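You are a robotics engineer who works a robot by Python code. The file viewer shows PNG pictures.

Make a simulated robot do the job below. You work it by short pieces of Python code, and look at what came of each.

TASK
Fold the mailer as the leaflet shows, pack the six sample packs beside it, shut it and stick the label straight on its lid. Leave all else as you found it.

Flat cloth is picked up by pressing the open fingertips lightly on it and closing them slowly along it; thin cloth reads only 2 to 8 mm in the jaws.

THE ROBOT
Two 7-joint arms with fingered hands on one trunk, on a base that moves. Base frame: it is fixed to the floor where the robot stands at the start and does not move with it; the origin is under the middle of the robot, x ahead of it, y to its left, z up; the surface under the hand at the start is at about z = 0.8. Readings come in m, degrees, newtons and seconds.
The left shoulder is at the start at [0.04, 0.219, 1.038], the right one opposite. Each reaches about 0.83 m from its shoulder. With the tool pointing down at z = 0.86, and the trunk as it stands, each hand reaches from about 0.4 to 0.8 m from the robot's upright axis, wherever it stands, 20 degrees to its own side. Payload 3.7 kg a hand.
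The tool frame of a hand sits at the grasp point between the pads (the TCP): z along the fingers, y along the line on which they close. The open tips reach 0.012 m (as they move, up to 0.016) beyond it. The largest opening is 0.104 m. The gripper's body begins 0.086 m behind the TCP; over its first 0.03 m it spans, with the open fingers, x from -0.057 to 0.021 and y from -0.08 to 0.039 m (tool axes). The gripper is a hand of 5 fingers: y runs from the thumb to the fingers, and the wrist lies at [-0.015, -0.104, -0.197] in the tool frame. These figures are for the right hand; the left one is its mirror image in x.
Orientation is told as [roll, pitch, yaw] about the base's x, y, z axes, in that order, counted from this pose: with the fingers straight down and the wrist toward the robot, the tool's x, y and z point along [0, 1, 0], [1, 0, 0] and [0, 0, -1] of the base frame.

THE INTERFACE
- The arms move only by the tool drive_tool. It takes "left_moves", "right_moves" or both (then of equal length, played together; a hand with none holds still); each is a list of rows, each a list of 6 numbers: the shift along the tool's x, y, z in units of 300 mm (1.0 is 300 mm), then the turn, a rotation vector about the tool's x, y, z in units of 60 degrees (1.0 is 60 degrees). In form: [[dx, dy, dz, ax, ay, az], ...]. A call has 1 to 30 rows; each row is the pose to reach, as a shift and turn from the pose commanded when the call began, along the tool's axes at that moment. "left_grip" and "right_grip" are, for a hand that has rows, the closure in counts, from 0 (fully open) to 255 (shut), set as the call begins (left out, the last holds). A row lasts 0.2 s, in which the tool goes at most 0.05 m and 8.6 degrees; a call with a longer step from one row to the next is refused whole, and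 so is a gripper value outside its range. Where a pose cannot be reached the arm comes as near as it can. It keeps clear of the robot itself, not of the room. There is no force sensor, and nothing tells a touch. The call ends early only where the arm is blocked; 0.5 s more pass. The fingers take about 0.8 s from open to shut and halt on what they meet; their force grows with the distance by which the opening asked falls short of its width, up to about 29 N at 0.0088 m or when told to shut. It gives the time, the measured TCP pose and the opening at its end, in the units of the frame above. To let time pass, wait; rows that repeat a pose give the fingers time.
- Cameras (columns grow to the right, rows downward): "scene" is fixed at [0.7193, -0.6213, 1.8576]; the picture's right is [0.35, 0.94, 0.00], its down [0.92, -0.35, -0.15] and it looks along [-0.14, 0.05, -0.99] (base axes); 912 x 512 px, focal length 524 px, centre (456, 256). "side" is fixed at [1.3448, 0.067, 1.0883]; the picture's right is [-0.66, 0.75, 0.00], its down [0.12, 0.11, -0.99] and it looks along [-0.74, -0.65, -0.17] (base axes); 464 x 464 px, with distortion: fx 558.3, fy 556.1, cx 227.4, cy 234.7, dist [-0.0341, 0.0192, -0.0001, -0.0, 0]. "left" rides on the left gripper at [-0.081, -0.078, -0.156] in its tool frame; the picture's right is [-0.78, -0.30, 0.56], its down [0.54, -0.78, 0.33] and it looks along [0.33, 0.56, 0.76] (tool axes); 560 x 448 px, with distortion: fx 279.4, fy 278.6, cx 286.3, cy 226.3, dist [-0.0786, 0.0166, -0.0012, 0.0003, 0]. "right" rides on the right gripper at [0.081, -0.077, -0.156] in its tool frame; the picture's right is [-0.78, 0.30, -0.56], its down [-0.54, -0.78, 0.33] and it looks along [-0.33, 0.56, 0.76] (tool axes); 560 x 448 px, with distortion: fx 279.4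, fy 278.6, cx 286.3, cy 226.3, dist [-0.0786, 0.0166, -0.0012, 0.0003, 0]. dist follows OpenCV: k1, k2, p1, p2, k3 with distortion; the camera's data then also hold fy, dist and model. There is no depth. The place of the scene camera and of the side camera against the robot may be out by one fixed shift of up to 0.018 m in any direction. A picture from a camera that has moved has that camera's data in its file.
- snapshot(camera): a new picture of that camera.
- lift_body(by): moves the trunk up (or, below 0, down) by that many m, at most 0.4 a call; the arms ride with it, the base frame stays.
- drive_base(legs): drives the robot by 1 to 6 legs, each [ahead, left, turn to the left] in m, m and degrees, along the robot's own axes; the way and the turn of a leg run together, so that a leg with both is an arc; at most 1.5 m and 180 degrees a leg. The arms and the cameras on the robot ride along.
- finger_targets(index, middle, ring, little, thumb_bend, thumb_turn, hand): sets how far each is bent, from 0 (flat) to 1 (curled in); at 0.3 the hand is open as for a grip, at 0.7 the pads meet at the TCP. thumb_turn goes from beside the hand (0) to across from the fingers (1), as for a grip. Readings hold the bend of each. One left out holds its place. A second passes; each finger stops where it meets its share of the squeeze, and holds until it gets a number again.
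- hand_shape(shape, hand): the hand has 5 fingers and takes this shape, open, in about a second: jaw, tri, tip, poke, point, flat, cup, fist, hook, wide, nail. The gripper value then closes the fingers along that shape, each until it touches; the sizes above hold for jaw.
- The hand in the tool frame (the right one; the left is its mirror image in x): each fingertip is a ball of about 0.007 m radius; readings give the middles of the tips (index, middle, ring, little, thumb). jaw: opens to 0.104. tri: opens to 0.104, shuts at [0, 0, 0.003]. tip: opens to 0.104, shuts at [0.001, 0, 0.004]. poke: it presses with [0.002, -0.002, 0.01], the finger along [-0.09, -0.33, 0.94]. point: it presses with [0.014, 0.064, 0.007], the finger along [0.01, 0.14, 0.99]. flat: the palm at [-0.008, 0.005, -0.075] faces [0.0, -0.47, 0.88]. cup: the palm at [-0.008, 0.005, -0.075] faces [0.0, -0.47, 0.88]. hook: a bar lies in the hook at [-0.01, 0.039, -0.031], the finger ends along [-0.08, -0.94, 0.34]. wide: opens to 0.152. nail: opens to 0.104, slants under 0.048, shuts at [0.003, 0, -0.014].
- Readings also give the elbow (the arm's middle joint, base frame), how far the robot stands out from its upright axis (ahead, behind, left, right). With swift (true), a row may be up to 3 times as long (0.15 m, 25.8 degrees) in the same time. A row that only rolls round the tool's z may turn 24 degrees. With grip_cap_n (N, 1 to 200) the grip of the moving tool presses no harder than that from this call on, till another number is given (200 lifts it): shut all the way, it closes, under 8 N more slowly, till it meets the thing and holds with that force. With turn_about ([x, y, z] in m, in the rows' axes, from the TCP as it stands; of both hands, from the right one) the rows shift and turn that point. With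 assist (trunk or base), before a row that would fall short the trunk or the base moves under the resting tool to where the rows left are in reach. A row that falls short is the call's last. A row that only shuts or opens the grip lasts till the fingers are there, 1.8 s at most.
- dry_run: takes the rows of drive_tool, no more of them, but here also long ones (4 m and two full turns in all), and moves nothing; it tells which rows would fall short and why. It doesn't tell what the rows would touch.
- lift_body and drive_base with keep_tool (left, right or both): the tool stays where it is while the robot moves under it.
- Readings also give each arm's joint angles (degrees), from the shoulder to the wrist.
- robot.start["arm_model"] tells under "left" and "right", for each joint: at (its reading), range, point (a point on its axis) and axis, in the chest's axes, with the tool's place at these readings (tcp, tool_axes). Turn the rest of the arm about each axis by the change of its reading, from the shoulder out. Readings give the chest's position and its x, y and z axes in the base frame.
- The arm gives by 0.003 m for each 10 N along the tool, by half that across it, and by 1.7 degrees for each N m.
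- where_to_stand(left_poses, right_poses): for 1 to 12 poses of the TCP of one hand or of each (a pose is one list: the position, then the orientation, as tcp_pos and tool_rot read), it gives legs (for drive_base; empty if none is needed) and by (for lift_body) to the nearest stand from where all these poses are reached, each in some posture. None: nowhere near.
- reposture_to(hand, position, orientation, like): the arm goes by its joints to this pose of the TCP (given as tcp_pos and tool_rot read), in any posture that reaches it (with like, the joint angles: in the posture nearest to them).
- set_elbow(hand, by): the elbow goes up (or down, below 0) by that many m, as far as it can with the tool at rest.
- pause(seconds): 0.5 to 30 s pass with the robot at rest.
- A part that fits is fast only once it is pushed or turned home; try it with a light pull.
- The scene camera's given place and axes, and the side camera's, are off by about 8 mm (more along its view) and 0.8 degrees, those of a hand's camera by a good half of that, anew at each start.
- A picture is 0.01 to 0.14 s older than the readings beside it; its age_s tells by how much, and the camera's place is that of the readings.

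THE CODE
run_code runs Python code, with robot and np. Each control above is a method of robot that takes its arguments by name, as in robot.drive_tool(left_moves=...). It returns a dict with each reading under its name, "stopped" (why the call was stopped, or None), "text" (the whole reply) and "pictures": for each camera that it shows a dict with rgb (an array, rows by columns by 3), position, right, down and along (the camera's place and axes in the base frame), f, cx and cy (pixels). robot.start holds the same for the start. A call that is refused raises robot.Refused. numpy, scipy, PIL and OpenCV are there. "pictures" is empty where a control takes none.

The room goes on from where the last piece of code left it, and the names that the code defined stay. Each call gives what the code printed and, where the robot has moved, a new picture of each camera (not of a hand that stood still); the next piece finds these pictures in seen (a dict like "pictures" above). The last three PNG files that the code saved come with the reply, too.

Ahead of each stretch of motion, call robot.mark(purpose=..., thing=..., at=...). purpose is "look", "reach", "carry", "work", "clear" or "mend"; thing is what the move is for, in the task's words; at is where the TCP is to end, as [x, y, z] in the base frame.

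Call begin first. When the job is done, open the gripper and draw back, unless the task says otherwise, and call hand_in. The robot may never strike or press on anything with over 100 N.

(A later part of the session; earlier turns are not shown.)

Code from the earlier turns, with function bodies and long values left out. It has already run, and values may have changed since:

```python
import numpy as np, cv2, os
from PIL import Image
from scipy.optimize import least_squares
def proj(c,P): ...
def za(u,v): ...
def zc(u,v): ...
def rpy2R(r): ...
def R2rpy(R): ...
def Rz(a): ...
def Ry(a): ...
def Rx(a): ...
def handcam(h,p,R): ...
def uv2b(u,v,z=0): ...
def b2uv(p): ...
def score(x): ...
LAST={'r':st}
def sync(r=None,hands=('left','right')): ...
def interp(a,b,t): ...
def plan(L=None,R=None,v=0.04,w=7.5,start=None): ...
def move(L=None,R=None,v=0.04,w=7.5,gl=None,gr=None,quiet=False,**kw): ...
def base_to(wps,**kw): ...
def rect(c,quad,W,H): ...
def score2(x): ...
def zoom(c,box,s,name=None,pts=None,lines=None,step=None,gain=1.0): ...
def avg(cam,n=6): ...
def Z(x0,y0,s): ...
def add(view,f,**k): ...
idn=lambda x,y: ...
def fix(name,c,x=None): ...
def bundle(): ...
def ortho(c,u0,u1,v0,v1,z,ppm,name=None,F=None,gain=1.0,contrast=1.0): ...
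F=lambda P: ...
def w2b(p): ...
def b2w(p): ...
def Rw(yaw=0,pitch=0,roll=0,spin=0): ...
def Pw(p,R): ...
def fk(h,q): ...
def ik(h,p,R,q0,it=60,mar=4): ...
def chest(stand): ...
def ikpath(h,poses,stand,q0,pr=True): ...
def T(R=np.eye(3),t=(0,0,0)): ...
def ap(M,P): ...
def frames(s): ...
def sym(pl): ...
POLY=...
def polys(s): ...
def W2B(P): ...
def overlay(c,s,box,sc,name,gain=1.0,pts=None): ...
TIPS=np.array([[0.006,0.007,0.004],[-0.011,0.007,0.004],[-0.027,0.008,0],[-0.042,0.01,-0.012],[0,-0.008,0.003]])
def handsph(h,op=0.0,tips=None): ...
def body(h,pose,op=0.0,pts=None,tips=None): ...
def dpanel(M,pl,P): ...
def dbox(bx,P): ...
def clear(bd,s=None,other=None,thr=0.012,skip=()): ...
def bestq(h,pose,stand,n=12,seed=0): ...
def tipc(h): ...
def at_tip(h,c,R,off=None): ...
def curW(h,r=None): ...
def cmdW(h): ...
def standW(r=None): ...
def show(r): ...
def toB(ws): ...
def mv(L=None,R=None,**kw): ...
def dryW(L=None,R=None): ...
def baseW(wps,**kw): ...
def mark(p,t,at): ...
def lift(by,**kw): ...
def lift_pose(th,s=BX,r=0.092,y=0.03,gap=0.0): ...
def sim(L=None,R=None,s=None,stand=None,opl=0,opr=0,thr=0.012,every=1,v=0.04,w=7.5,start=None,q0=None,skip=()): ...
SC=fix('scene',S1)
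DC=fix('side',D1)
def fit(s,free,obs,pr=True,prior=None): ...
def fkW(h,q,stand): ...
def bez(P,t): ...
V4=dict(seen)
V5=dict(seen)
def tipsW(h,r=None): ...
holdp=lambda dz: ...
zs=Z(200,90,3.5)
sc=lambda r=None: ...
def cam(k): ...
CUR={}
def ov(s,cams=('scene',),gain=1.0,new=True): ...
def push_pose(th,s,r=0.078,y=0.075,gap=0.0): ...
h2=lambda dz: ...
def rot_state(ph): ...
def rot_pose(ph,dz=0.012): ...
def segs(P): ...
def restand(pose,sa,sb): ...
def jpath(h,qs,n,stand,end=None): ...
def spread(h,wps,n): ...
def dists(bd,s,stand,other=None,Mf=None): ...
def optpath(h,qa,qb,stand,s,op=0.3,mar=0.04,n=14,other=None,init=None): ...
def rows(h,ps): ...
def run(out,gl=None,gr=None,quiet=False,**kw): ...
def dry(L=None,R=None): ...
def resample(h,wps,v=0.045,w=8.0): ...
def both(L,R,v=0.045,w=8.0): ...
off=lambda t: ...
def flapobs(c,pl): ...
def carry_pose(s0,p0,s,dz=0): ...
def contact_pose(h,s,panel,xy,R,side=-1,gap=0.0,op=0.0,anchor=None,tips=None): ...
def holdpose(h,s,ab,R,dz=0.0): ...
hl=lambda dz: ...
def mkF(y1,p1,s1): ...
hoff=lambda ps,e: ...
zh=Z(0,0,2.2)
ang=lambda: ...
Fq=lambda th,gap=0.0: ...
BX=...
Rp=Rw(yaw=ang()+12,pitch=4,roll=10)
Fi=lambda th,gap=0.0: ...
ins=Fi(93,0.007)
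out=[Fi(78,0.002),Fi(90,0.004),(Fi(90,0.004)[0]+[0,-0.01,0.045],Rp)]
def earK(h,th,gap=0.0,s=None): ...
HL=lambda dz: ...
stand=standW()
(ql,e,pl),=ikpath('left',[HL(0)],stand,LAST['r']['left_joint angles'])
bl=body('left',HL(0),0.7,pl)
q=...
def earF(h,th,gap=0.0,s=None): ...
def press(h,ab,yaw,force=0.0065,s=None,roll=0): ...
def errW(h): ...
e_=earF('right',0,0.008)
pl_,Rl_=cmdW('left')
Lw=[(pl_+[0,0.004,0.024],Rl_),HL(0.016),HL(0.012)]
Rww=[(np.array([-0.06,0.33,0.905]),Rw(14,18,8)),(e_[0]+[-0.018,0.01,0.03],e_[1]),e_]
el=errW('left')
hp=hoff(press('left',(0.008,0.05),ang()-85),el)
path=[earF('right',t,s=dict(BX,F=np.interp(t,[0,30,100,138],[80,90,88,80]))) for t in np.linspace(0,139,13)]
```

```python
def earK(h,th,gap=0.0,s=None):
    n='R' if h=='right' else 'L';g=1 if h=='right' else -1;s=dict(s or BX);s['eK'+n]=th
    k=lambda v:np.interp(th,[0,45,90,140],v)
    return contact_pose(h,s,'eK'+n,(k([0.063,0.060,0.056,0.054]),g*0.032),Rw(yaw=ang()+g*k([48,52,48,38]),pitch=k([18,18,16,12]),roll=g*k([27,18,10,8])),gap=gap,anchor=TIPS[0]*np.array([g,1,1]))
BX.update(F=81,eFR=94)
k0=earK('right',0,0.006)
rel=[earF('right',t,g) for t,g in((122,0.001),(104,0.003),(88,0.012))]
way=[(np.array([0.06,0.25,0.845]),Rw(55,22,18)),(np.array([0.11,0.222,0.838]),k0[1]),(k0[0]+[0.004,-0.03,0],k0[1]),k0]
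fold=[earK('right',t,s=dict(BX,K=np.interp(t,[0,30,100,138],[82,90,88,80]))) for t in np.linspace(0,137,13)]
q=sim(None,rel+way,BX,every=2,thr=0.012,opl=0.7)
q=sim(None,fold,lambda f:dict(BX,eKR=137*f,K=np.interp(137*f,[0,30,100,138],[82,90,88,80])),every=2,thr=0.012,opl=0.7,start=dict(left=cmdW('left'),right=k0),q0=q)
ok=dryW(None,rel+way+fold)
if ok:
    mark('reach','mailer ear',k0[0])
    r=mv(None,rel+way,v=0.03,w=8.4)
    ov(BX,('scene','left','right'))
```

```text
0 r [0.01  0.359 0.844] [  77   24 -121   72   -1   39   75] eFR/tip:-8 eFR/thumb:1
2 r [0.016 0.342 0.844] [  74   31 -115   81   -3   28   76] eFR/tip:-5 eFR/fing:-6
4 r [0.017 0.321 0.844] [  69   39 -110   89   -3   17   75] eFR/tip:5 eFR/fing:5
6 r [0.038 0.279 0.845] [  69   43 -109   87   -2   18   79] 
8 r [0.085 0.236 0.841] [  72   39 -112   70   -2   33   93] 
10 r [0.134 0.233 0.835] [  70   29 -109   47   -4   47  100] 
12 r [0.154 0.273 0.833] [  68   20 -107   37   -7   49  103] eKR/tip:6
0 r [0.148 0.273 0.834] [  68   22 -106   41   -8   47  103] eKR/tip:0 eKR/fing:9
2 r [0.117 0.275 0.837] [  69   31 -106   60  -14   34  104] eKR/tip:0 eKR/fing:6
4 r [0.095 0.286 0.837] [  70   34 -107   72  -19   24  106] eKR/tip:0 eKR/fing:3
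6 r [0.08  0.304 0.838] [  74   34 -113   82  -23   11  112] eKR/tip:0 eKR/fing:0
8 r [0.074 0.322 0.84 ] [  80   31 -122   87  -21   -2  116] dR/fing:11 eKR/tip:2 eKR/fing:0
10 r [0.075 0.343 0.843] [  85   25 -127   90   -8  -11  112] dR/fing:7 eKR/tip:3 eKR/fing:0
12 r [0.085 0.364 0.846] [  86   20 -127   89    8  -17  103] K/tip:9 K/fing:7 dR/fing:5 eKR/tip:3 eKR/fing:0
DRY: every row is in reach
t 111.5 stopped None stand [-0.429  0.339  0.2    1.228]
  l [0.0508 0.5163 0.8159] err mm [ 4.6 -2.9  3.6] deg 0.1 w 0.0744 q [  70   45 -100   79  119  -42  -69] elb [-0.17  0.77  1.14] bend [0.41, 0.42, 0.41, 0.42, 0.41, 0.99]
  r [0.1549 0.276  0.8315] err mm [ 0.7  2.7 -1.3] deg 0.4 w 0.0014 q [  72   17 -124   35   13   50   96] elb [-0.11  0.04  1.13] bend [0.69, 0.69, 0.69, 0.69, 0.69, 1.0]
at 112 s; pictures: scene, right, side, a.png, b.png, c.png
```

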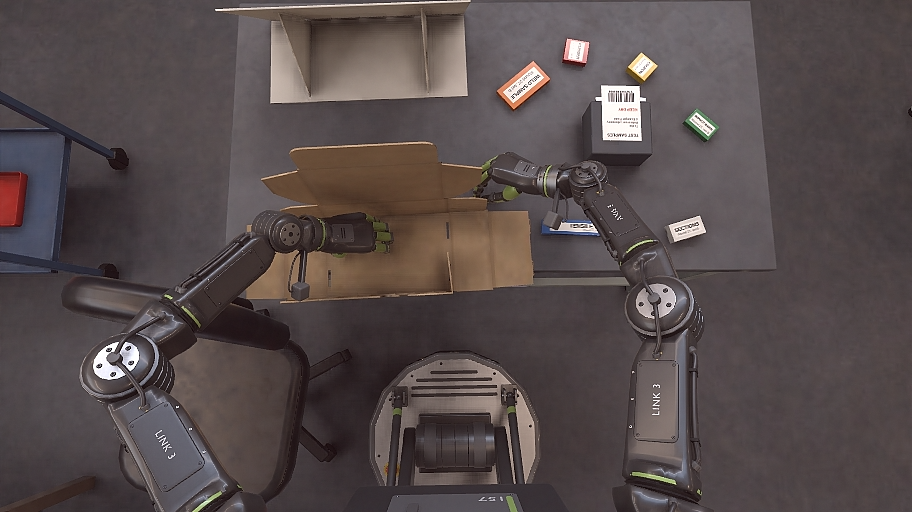

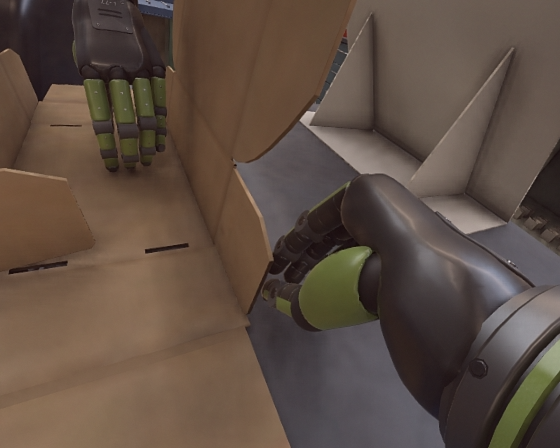

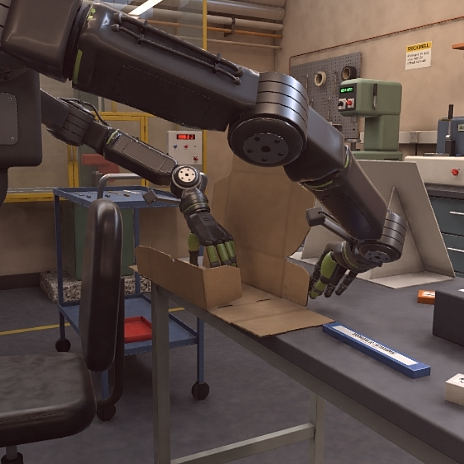

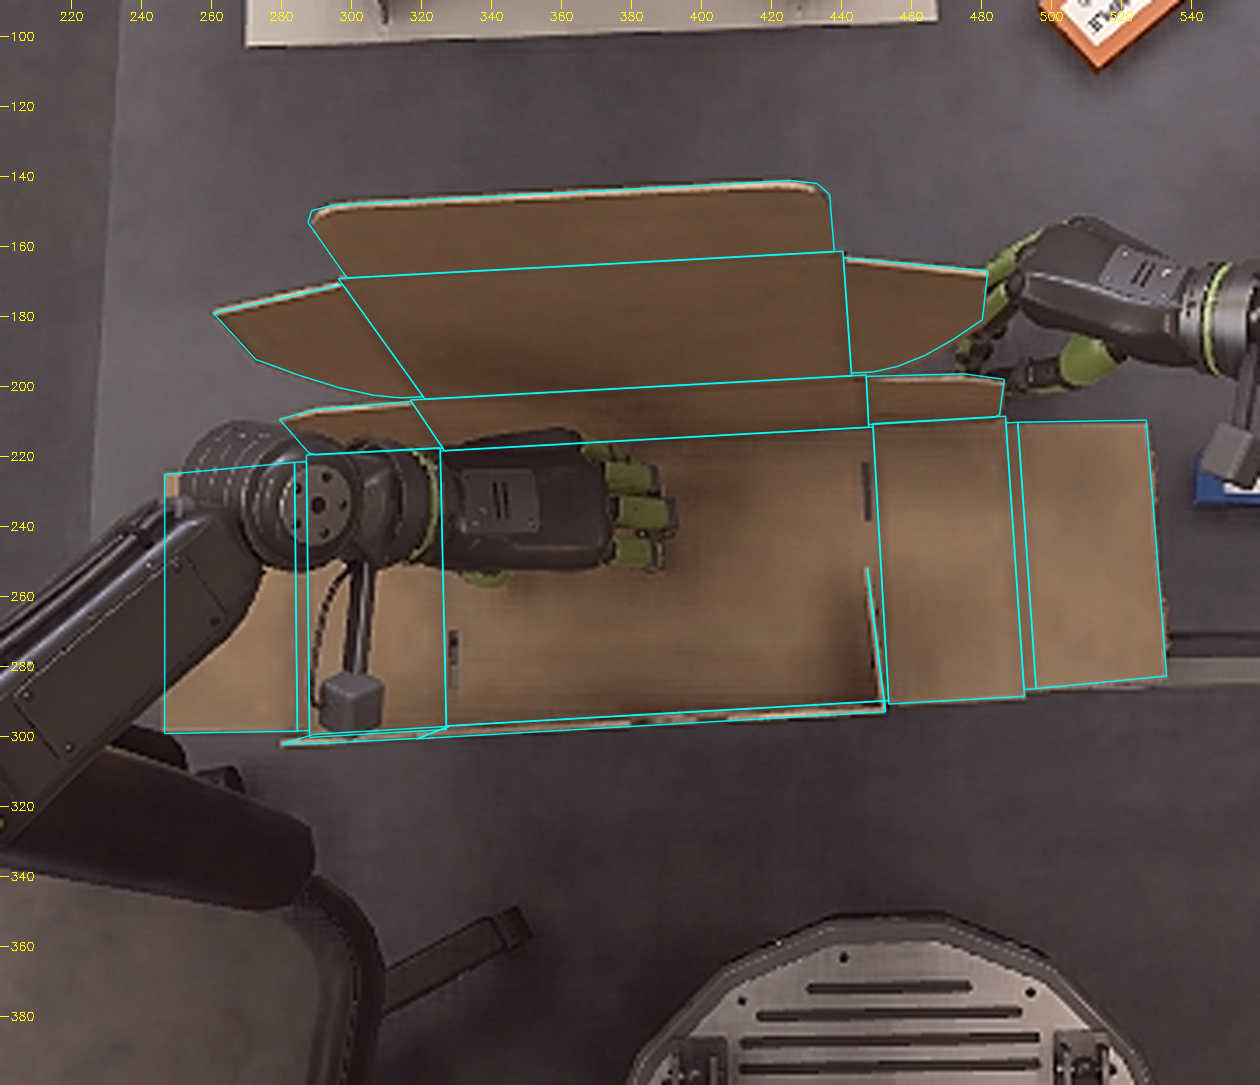

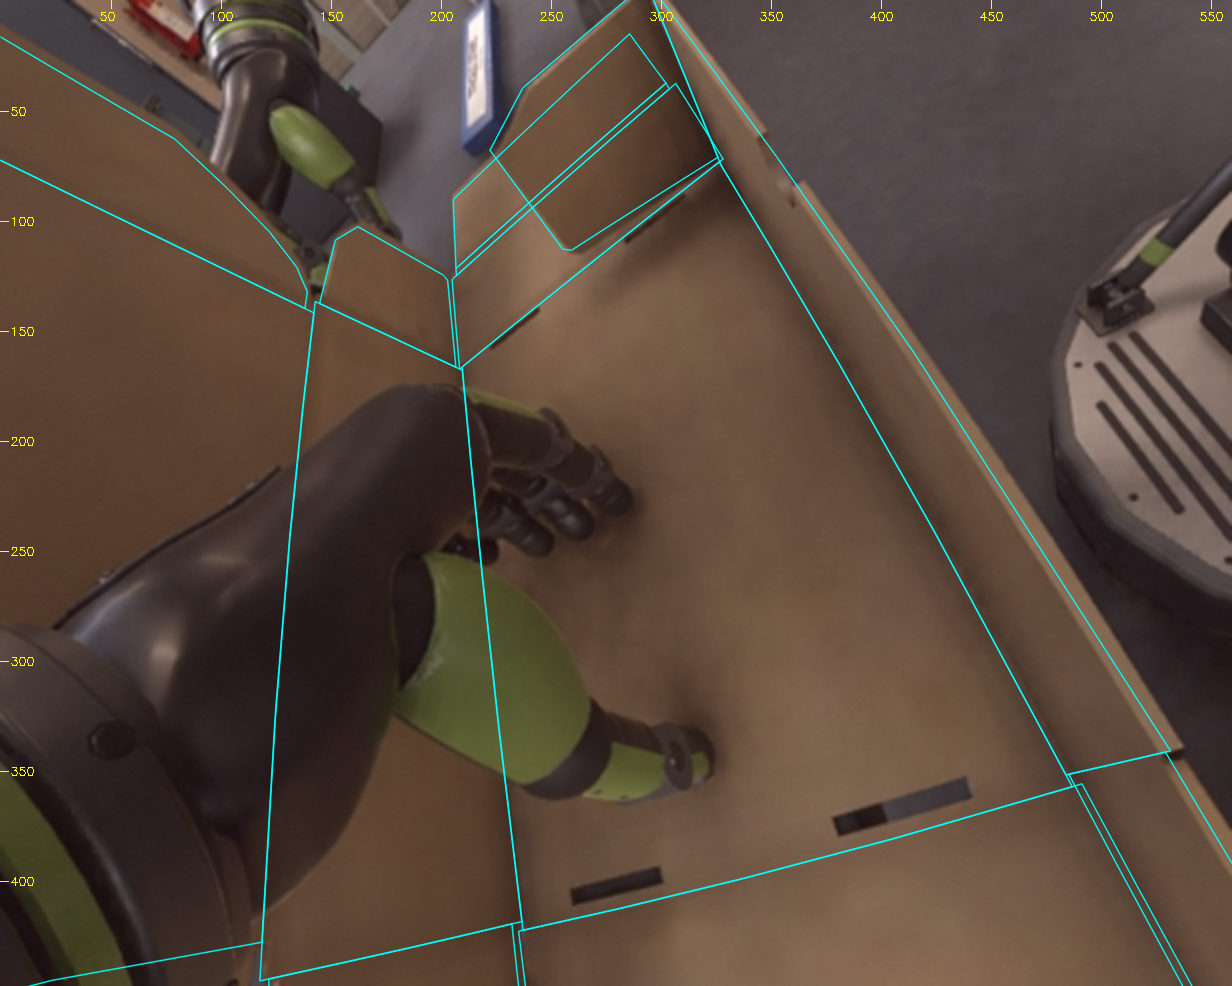

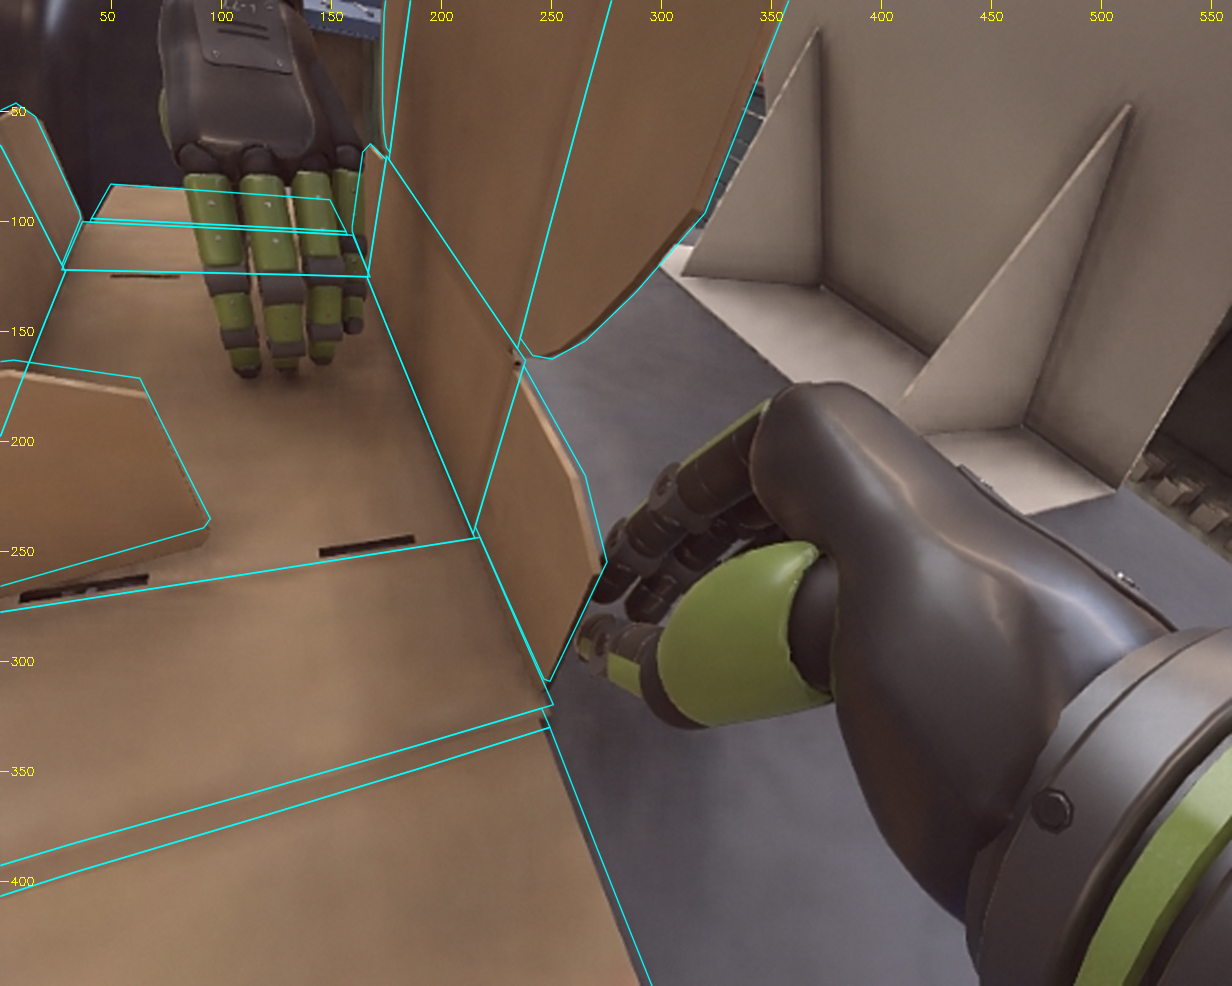

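```python
def contact_pose(h,s,panel,xy,R,side=-1,gap=0.0,op=0.0,anchor=None,tips=None,plane_tips=True):
    M=frames(s)[panel];S_,tag=handsph(h,op,tips);an=tipc(h) if anchor is None else np.array(anchor)
    rel=(S_[:,:3]-an)@R.T;tm=(tag=='tip')&plane_tips
    def g(d):
        P=ap(M,[xy[0],xy[1],side*d])[0]+rel;x=dpanel(M,POLY[panel],P)-S_[:,3]
        x[tm]=(side*((P[tm]-M[:3,3])@M[:3,2])-0.001-S_[tm,3]);return x.min()-gap
    d=0.08
    for i in range(60):
        x=g(d)
        if x<2e-4: break
        d-=x
    return (ap(M,[xy[0],xy[1],side*d])[0]-R@an,R)
def earK(h,th,gap=0.0,s=None):
    n='R' if h=='right' else 'L';g=1 if h=='right' else -1;s=dict(s or BX);s['eK'+n]=th
    k=lambda v:np.interp(th,[0,45,90,140],v)
    return contact_pose(h,s,'eK'+n,(k([0.055,0.054,0.054,0.054]),g*0.030),Rw(yaw=ang()+g*k([50,54,48,38]),pitch=k([19,19,16,12]),roll=g*k([29,20,10,8])),gap=gap,anchor=TIPS[0]*np.array([g,1,1]))
Kof=lambda t:np.interp(t,[0,30,100,138],[82,90,88,80])
ths=np.linspace(0,136,13);fold=[earK('right',t,s=dict(BX,K=Kof(t))) for t in ths]
for p,t in zip(fold,ths):
    s=dict(BX,K=Kof(t),eKR=t);M=frames(s)['eKR'];tp=(TIPS@p[1].T+p[0]-M[:3,3])@M[:3,:3];print(round(t),p[0].round(3),(tp[:,0]*1000).round(),(tp[:,2]*1000).round(),clear(body('right',p),s,None,0.01))
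k0=earK('right',0,0.004)
if dryW(None,[k0]+fold):
    mark('work','mailer ear',fold[-1][0])
    r=mv(None,[hoff(p,[0.0005,0.001,-0.001]) for p in [k0]+fold],v=0.025,w=8.4)
    ov(dict(BX,K=80,eKR=136),('scene','left','right'))
```

```text
0 [0.15  0.281 0.831] [55. 63. 71. 82. 69.] [-14. -28. -42. -56. -10.] eKR/tip:0 eKR/thumb:5
11 [0.133 0.28  0.834] [55. 59. 65. 73. 69.] [ -9. -24. -39. -56.  -8.] eKR/tip:0 eKR/thumb:6
23 [0.12  0.282 0.834] [54. 56. 59. 63. 69.] [ -8. -24. -40. -58. -10.] eKR/tip:0 eKR/fing:7
34 [0.109 0.285 0.834] [54. 53. 52. 53. 68.] [ -8. -24. -40. -59. -13.] eKR/tip:0 eKR/fing:6
45 [0.1   0.29  0.835] [54. 50. 45. 43. 67.] [ -8. -23. -39. -57. -16.] eKR/tip:0 eKR/fing:4
57 [0.091 0.297 0.835] [54. 47. 41. 35. 65.] [ -8. -23. -38. -55. -18.] eKR/tip:0 eKR/fing:2
68 [0.084 0.306 0.836] [54. 45. 36. 28. 63.] [ -8. -22. -36. -51. -20.] eKR/tip:0 eKR/fing:0
79 [0.08  0.314 0.837] [54. 43. 32. 22. 61.] [-10. -22. -34. -48. -23.] dR/fing:10 eKR/tip:1 eKR/fing:0
91 [0.076 0.322 0.837] [54. 41. 28. 16. 59.] [-12. -22. -33. -45. -27.] eKR/tip:2 eKR/fing:0
102 [0.074 0.331 0.838] [54. 39. 25. 12. 56.] [-13. -22. -30. -39. -29.] dR/fing:7 eKR/tip:3 eKR/fing:0
113 [0.075 0.342 0.841] [54. 38. 23.  9. 54.] [-14. -20. -26. -33. -30.] dR/fing:7 eKR/tip:3 eKR/fing:0
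125 [0.079 0.352 0.843] [54. 37. 22.  7. 51.] [-14. -17. -21. -26. -29.] dR/fing:7 eKR/tip:3 eKR/fing:0
136 [0.084 0.363 0.844] [54. 37. 21.  6. 49.] [-13. -14. -15. -18. -28.] K/tip:9 K/fing:8 dR/fing:5 eKR/tip:3 eKR/fing:0
DRY: every row is in reach
t 114.8 stopped None stand [-0.43   0.339  0.2    1.229]
  l [0.0499 0.5175 0.8135] err mm [ 3.7 -1.7  1.2] deg 0.1 w 0.0747 q [  70   45 -100   79  119  -42  -69] elb [-0.17  0.77  1.14] bend [0.41, 0.42, 0.41, 0.42, 0.41, 0.99]
  r [0.0839 0.3632 0.8427] err mm [-0.1  1.  -2.3] deg 0.2 w 0.0023 q [  84   21 -123   88   15  -18   93] elb [-0.1   0.02  1.19] bend [0.69, 0.69, 0.69, 0.69, 0.69, 1.0]
at 115 s; pictures: scene, right, side, a.png, b.png, c.png
```

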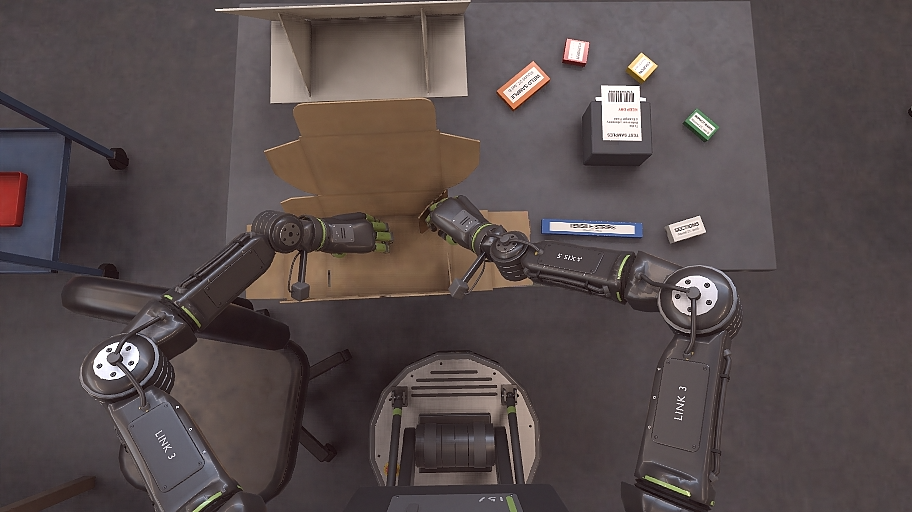

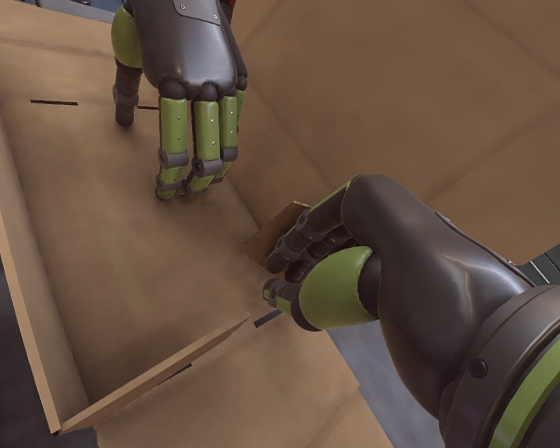

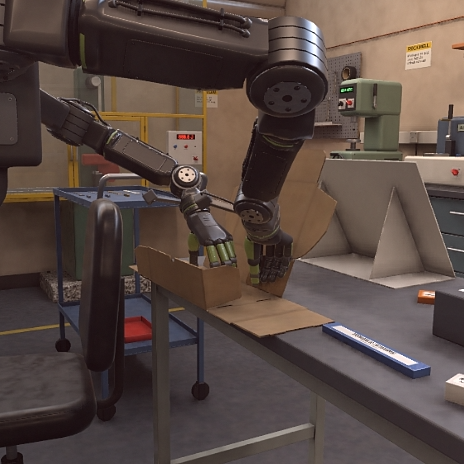

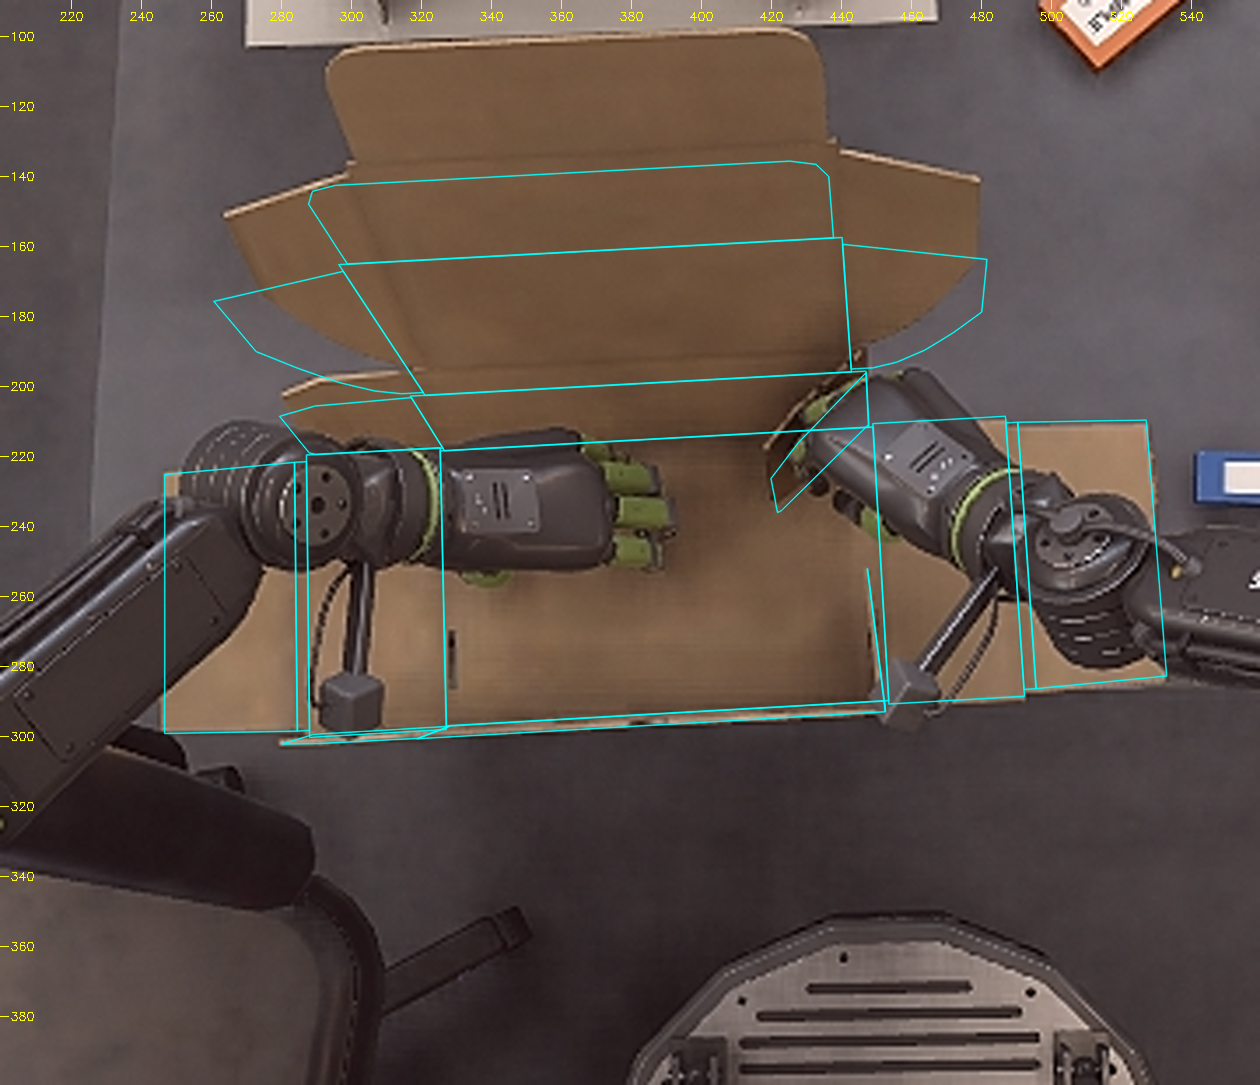

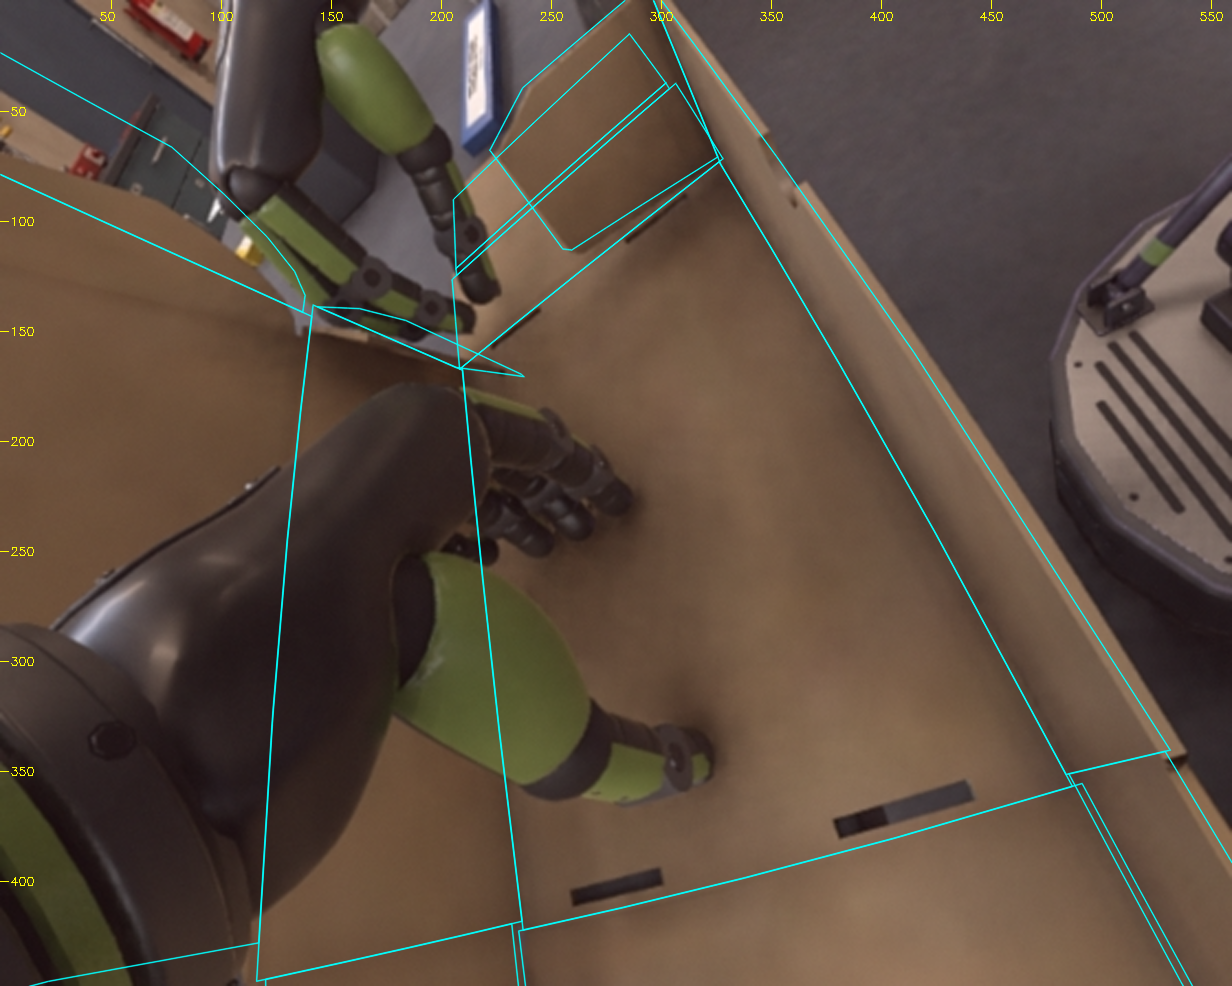

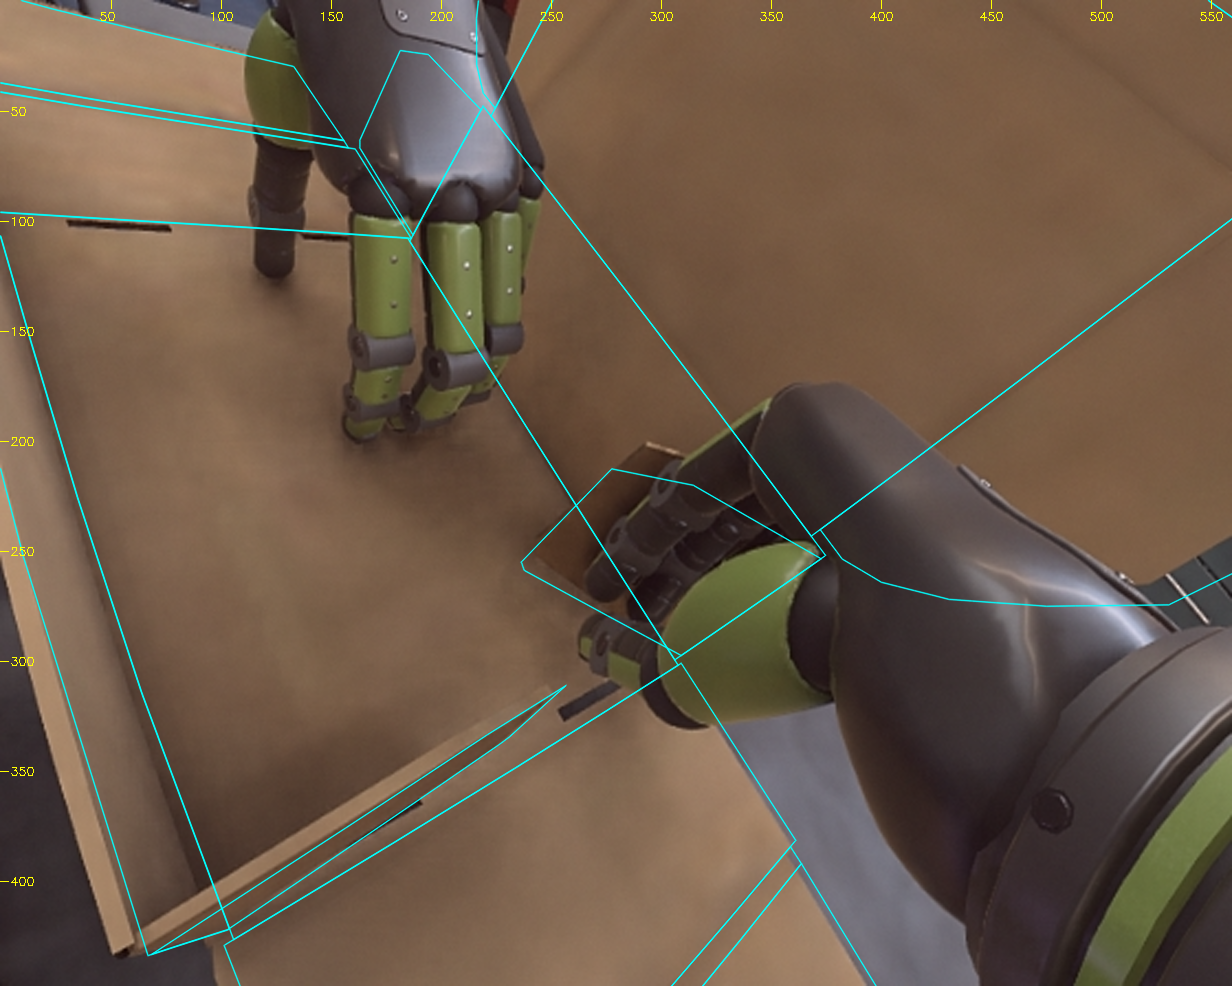

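```python
c=CUR['scene'];cr=CUR['right']
t=fit(dict(BX,K=69,eKR=135),['K','lid','eKR'],[(c,'dR',(.069,.129),zs(979,180)),(c,'dL',(.069,-.129),zs(224,215)),(c,'eKL',(.077,-.061),zs(283,397)),(c,'eKR',(.077,.008),zs(766,449)),(cr,'eKR',(.077,.061),zh(647,443)),(cr,'eKR',(.077,.008),zh(534,552))])
```

```text
{'K': 70.8, 'lid': -4.6, 'eKR': 138.9} res [ 0.9  0.8  1.2 14.5  0.7  5.7]
at 115 s; pictures: none, as the robot has not moved
```

```python
mark('clear','mailer ear',earK('right',86,0.012)[0])
rel=[earK('right',t,g) for t,g in((122,0.001),(104,0.003),(88,0.009))]
r=mv(None,rel,v=0.025)
ov(dict(BX,K=78,eKR=92),('scene',))
def dchair(P):
    "rounded slab: mid-plane rectangle grown by 0.037"
    o=np.array([-0.112,0.785,0]);e=np.array([0.19,0.98,0]);n=np.array([0.98,-0.19,0]);Q=P-o
    a_=Q@e;z=Q[:,2];d2=np.hypot(np.maximum(0,np.maximum(0.05-a_,a_-0.28)),np.maximum(0,np.maximum(0.6-z,z-0.87)))
    return np.hypot(np.maximum(0,d2-0.05),Q@n)-0.037
def optori(h,mk,ths,x0,stand,sf,panel,other=None,q0=None,smooth=0.004,mar=0.010,extra=None,reach=0.575):
    c,Rc=chest(stand);sh=c+Rc@np.array([0.04,0.219 if h=='left' else -0.219,0]);out=[];xp=np.array(x0,float)
    for i,t in enumerate(ths):
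        s=sf(t);Mf=frames(s)
        def res(x):
            ps=mk(t,x,s);P,r,tag=body(h,ps);o=[]
            for k in POLY:
                if k!=panel and k[0]!='r': o.append(100*np.linalg.norm(np.maximum(0,mar-(dpanel(Mf[k],POLY[k],P)-r))))
            dp=dpanel(Mf[panel],POLY[panel],P)-r;o.append(60*dp[tag=='tip'].min())
            o.append(100*np.linalg.norm(np.maximum(0,0.045-(dchair(P)-r))))
            if other is not None: o.append(100*np.linalg.norm(np.maximum(0,0.02-((np.linalg.norm(P[:,None]-other[0][None],axis=-1)-other[1][None]).min(1)-r))))
            w=ps[0]+ps[1]@np.array([0.015 if h=='left' else -0.015,-0.104,-0.197]);o.append(60*max(0,np.linalg.norm(w-sh)-reach))
            if extra: o+=list(extra(t,x,ps))
            return np.r_[o,(x-xp)*(smooth*4 if i else smooth)]
        r_=least_squares(lambda y:res(y-200),xp+200,diff_step=0.005,max_nfev=25);xp=r_.x-200;out.append(xp)
    return np.array(out)
mkFL=lambda t,x,s:contact_pose('left',s,'eFL',(0.052,0.034),Rw(yaw=ang()+x[0],pitch=x[1],roll=x[2]),anchor=TIPS[0]*[-1,1,1])
mkKL=lambda t,x,s:contact_pose('left',s,'eKL',(0.056,-0.030),Rw(yaw=ang()+x[0],pitch=x[1],roll=x[2]),anchor=TIPS[0]*[-1,1,1])
HR=lambda dz:holdpose('right',BX,(0.004,-0.032),Rw(yaw=ang()+85,pitch=3),dz+0.003)
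bro=body('right',HR(0),0.7);S0=dict(BX,eKR=92,K=80)
print(clear(bro,S0,None,0.02))
kn=[0,35,70,105,138]
XF=optori('left',mkFL,kn,[5,22,0],standW(),lambda t:dict(S0,F=84,eFL=t),'eFL',bro);print(XF.round())
XK=optori('left',mkKL,kn,[-20,10,-30],standW(),lambda t:dict(S0,eFL=92,K=84,eKL=t),'eKL',bro);print(XK.round())
for X_,mk,pn,sf in((XF,mkFL,'eFL',lambda t:dict(S0,F=84,eFL=t)),(XK,mkKL,'eKL',lambda t:dict(S0,eFL=92,K=84,eKL=t))):
    q=LAST['r']['left_joint angles']
    for t,x in zip(kn,X_):
        ps=mk(t,x,sf(t));(q,e,pr),=ikpath('left',[ps],standW(),q);bd=body('left',ps,0,pr);print('     ',t,'chair',int(1000*(dchair(bd[0])-bd[1]).min()),clear(bd,sf(t),bro,0.01,('chair',)))
```

```text
t 115.7 stopped None stand [-0.429  0.339  0.2    1.229]
  l [0.0499 0.5174 0.8135] err mm [ 3.7 -1.9  1.2] deg 0.1 w 0.0748 q [  70   45 -100   79  119  -42  -69] elb [-0.17  0.77  1.14] bend [0.41, 0.42, 0.41, 0.42, 0.41, 0.99]
  r [0.0818 0.3114 0.8421] err mm [ 0.2  0.8 -1.1] deg 0.1 w 0.0024 q [  80   31 -121   86    8    2   86] elb [-0.12 -0.03  1.17] bend [0.69, 0.69, 0.69, 0.69, 0.69, 1.0]
table/tip:1 base/tip:-1
[[  4.  34.  -1.]
 [  4.  35.  -2.]
 [  4.  36.  -4.]
 [-10.  34. -16.]
 [-13.   1. -14.]]
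[[-22.  10. -31.]
 [-23.   8. -31.]
 [-24.   5. -31.]
 [-24.   5. -31.]
 [-17.  11. -33.]]
[-0.067  0.645  0.837] err 0.000 [  49   71 -119  124  131   76  -52] elb [-0.31  0.85  1.14] wr [-0.26  0.64  0.94]
      0 chair 55 eFL/tip:0 eFL/fing:0
[-0.036  0.642  0.84 ] err 0.000 [  49   69 -114  121  133   72  -53] elb [-0.3   0.85  1.14] wr [-0.24  0.64  0.94]
      35 chair 62 eFL/tip:0 eFL/fing:0
[-0.011  0.622  0.842] err 0.000 [  49   66 -110  119  134   69  -53] elb [-0.29  0.84  1.13] wr [-0.21  0.63  0.94]
      70 chair 78 eFL/tip:0 eFL/fing:0
[-0.001  0.592  0.842] err 0.000 [  52   71 -109  111  113   41  -30] elb [-0.3   0.85  1.15] wr [-0.18  0.68  0.94]
      105 chair 44 F/thumb:10 eFL/tip:0 eFL/fing:4
[-0.007  0.568  0.846] err 0.146 [ 106   56 -143  119  160   27  -53] elb [-0.21  0.82  1.27] wr [-0.09  0.62  1.08]
      138 chair 107 F/thumb:9 eFL/tip:2 eFL/thumb:0
[0.141 0.661 0.831] err 0.000 [ 53  48 -72  47 143 -46 -52] elb [-0.21  0.78  1.1 ] wr [0.06 0.81 0.97]
      0 chair 34 table/tip:8 eKL/tip:3 eKL/thumb:0
[0.092 0.655 0.837] err 0.000 [ 46  58 -69  66 138 -40 -46] elb [-0.25  0.82  1.11] wr [0.01 0.81 0.98]
      35 chair 21 eKL/tip:0 eKL/thumb:7
[0.067 0.629 0.84 ] err 0.000 [ 48  61 -73  76 131 -35 -36] elb [-0.26  0.83  1.12] wr [-0.    0.78  0.99]
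      70 chair 30 eKL/tip:0 eKL/fing:7
[0.062 0.595 0.84 ] err 0.000 [ 49  61 -76  82 126 -30 -29] elb [-0.26  0.83  1.12] wr [-0.01  0.74  0.99]
      105 chair 39 eKL/tip:0 eKL/fing:1
[0.073 0.567 0.838] err 0.000 [ 43  59 -73  86 125 -17 -26] elb [-0.27  0.82  1.1 ] wr [-0.02  0.72  0.97]
      138 chair 31 dL/fing:10 eKL/tip:1 eKL/fing:0
at 116 s; pictures: scene, right, side, a.png
```

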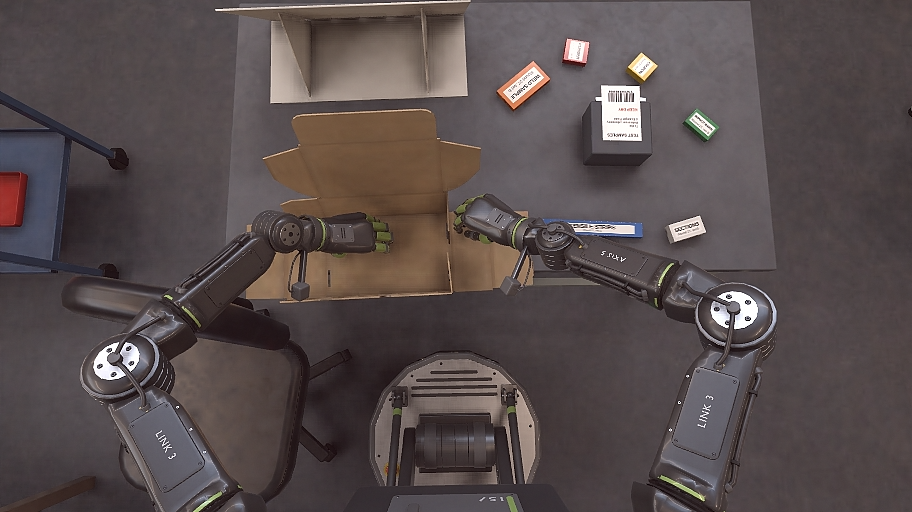

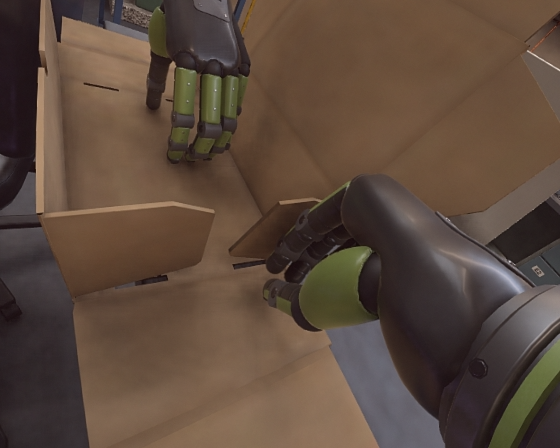

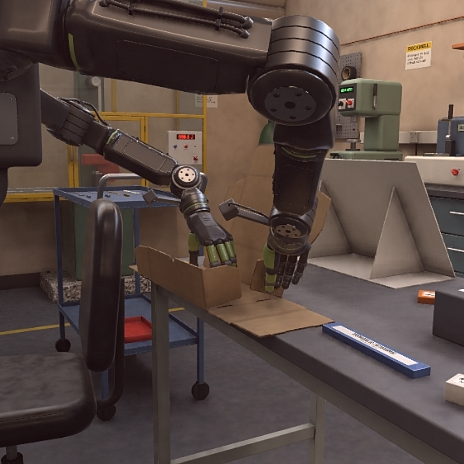

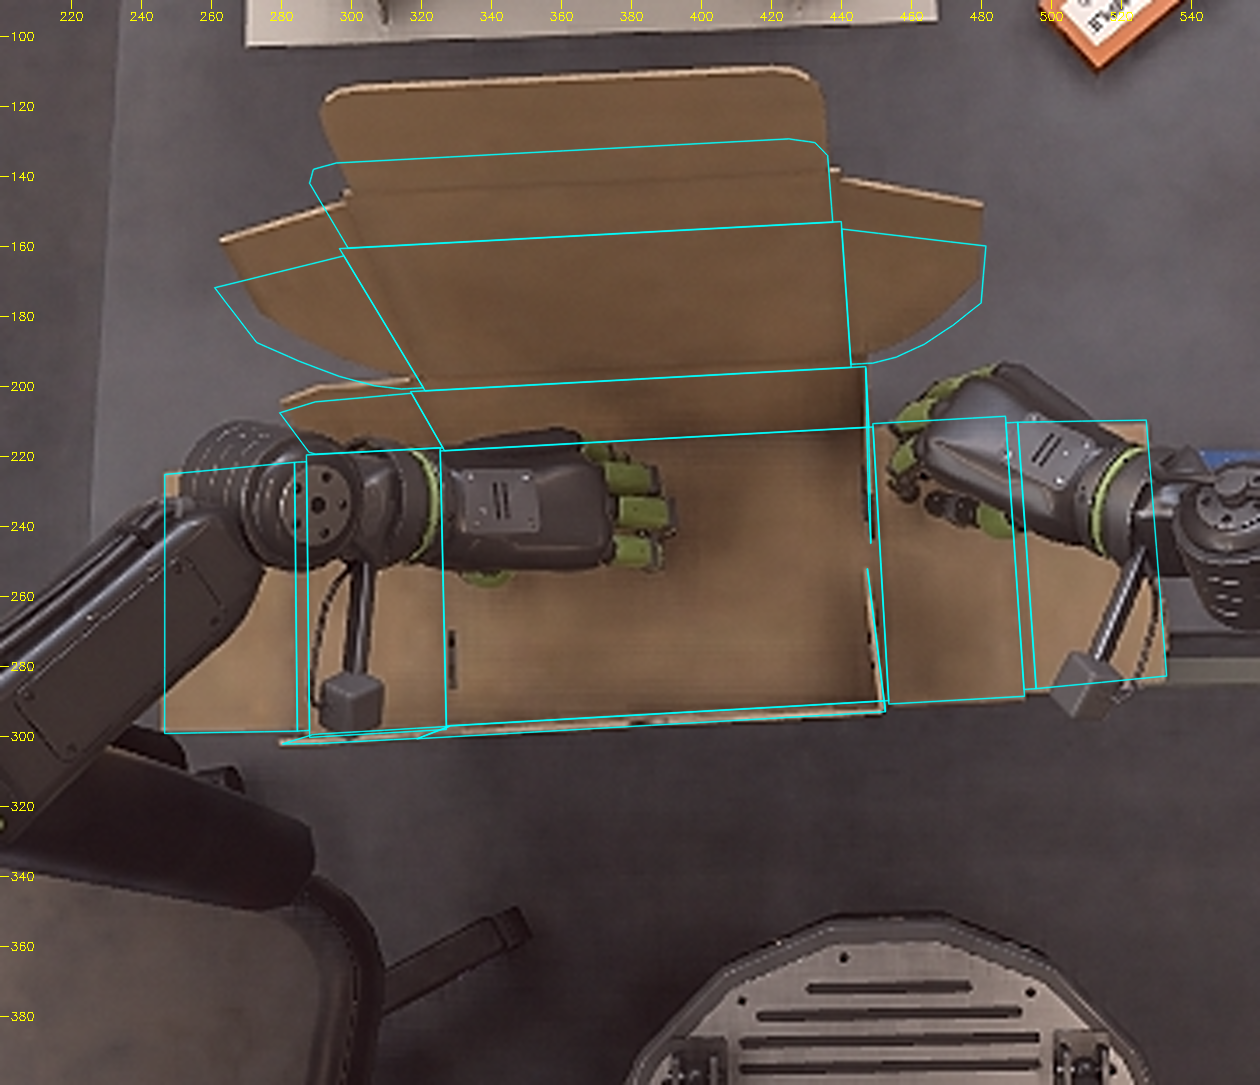

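```python
c=CUR['scene']
BX=fit(dict(BX,K=73,eKR=92),['K','lid'],[(c,'dR',(.069,.129),zs(983,204)),(c,'dL',(.069,-.129),zs(220,241)),(c,'eKL',(.077,-.061),zs(281,402))])
gx=np.stack(np.meshgrid(np.arange(-0.2,0.05,0.006),np.arange(0.7,1.2,0.008),np.arange(0.5,1.0,0.008)),-1).reshape(-1,3);gs=gx[np.abs(dchair(gx))<0.004]
def sil(c,box,s,name):
    q=proj(c,W2B(gs)).astype(np.float32);hl_=cv2.convexHull(q)[:,0];return zoom(c,box,s,name,lines=[np.vstack([hl_,hl_[:1]])],gain=1.5)
ims=[sil(fix('right',V5['right']),(130,10,330,210),3,None),sil(fix('right',V4['right']),(180,30,380,230),3,None),sil(DC,(20,180,220,380),3,None)]
Image.fromarray(np.hstack(ims)).save('a.png');sil(SC,(40,250,340,380),4,'b.png');pass
```

```text
{'K': 71.8, 'lid': 0.9} res [0.7 0.7 0.2]
at 116 s; pictures: a.png, b.png
```

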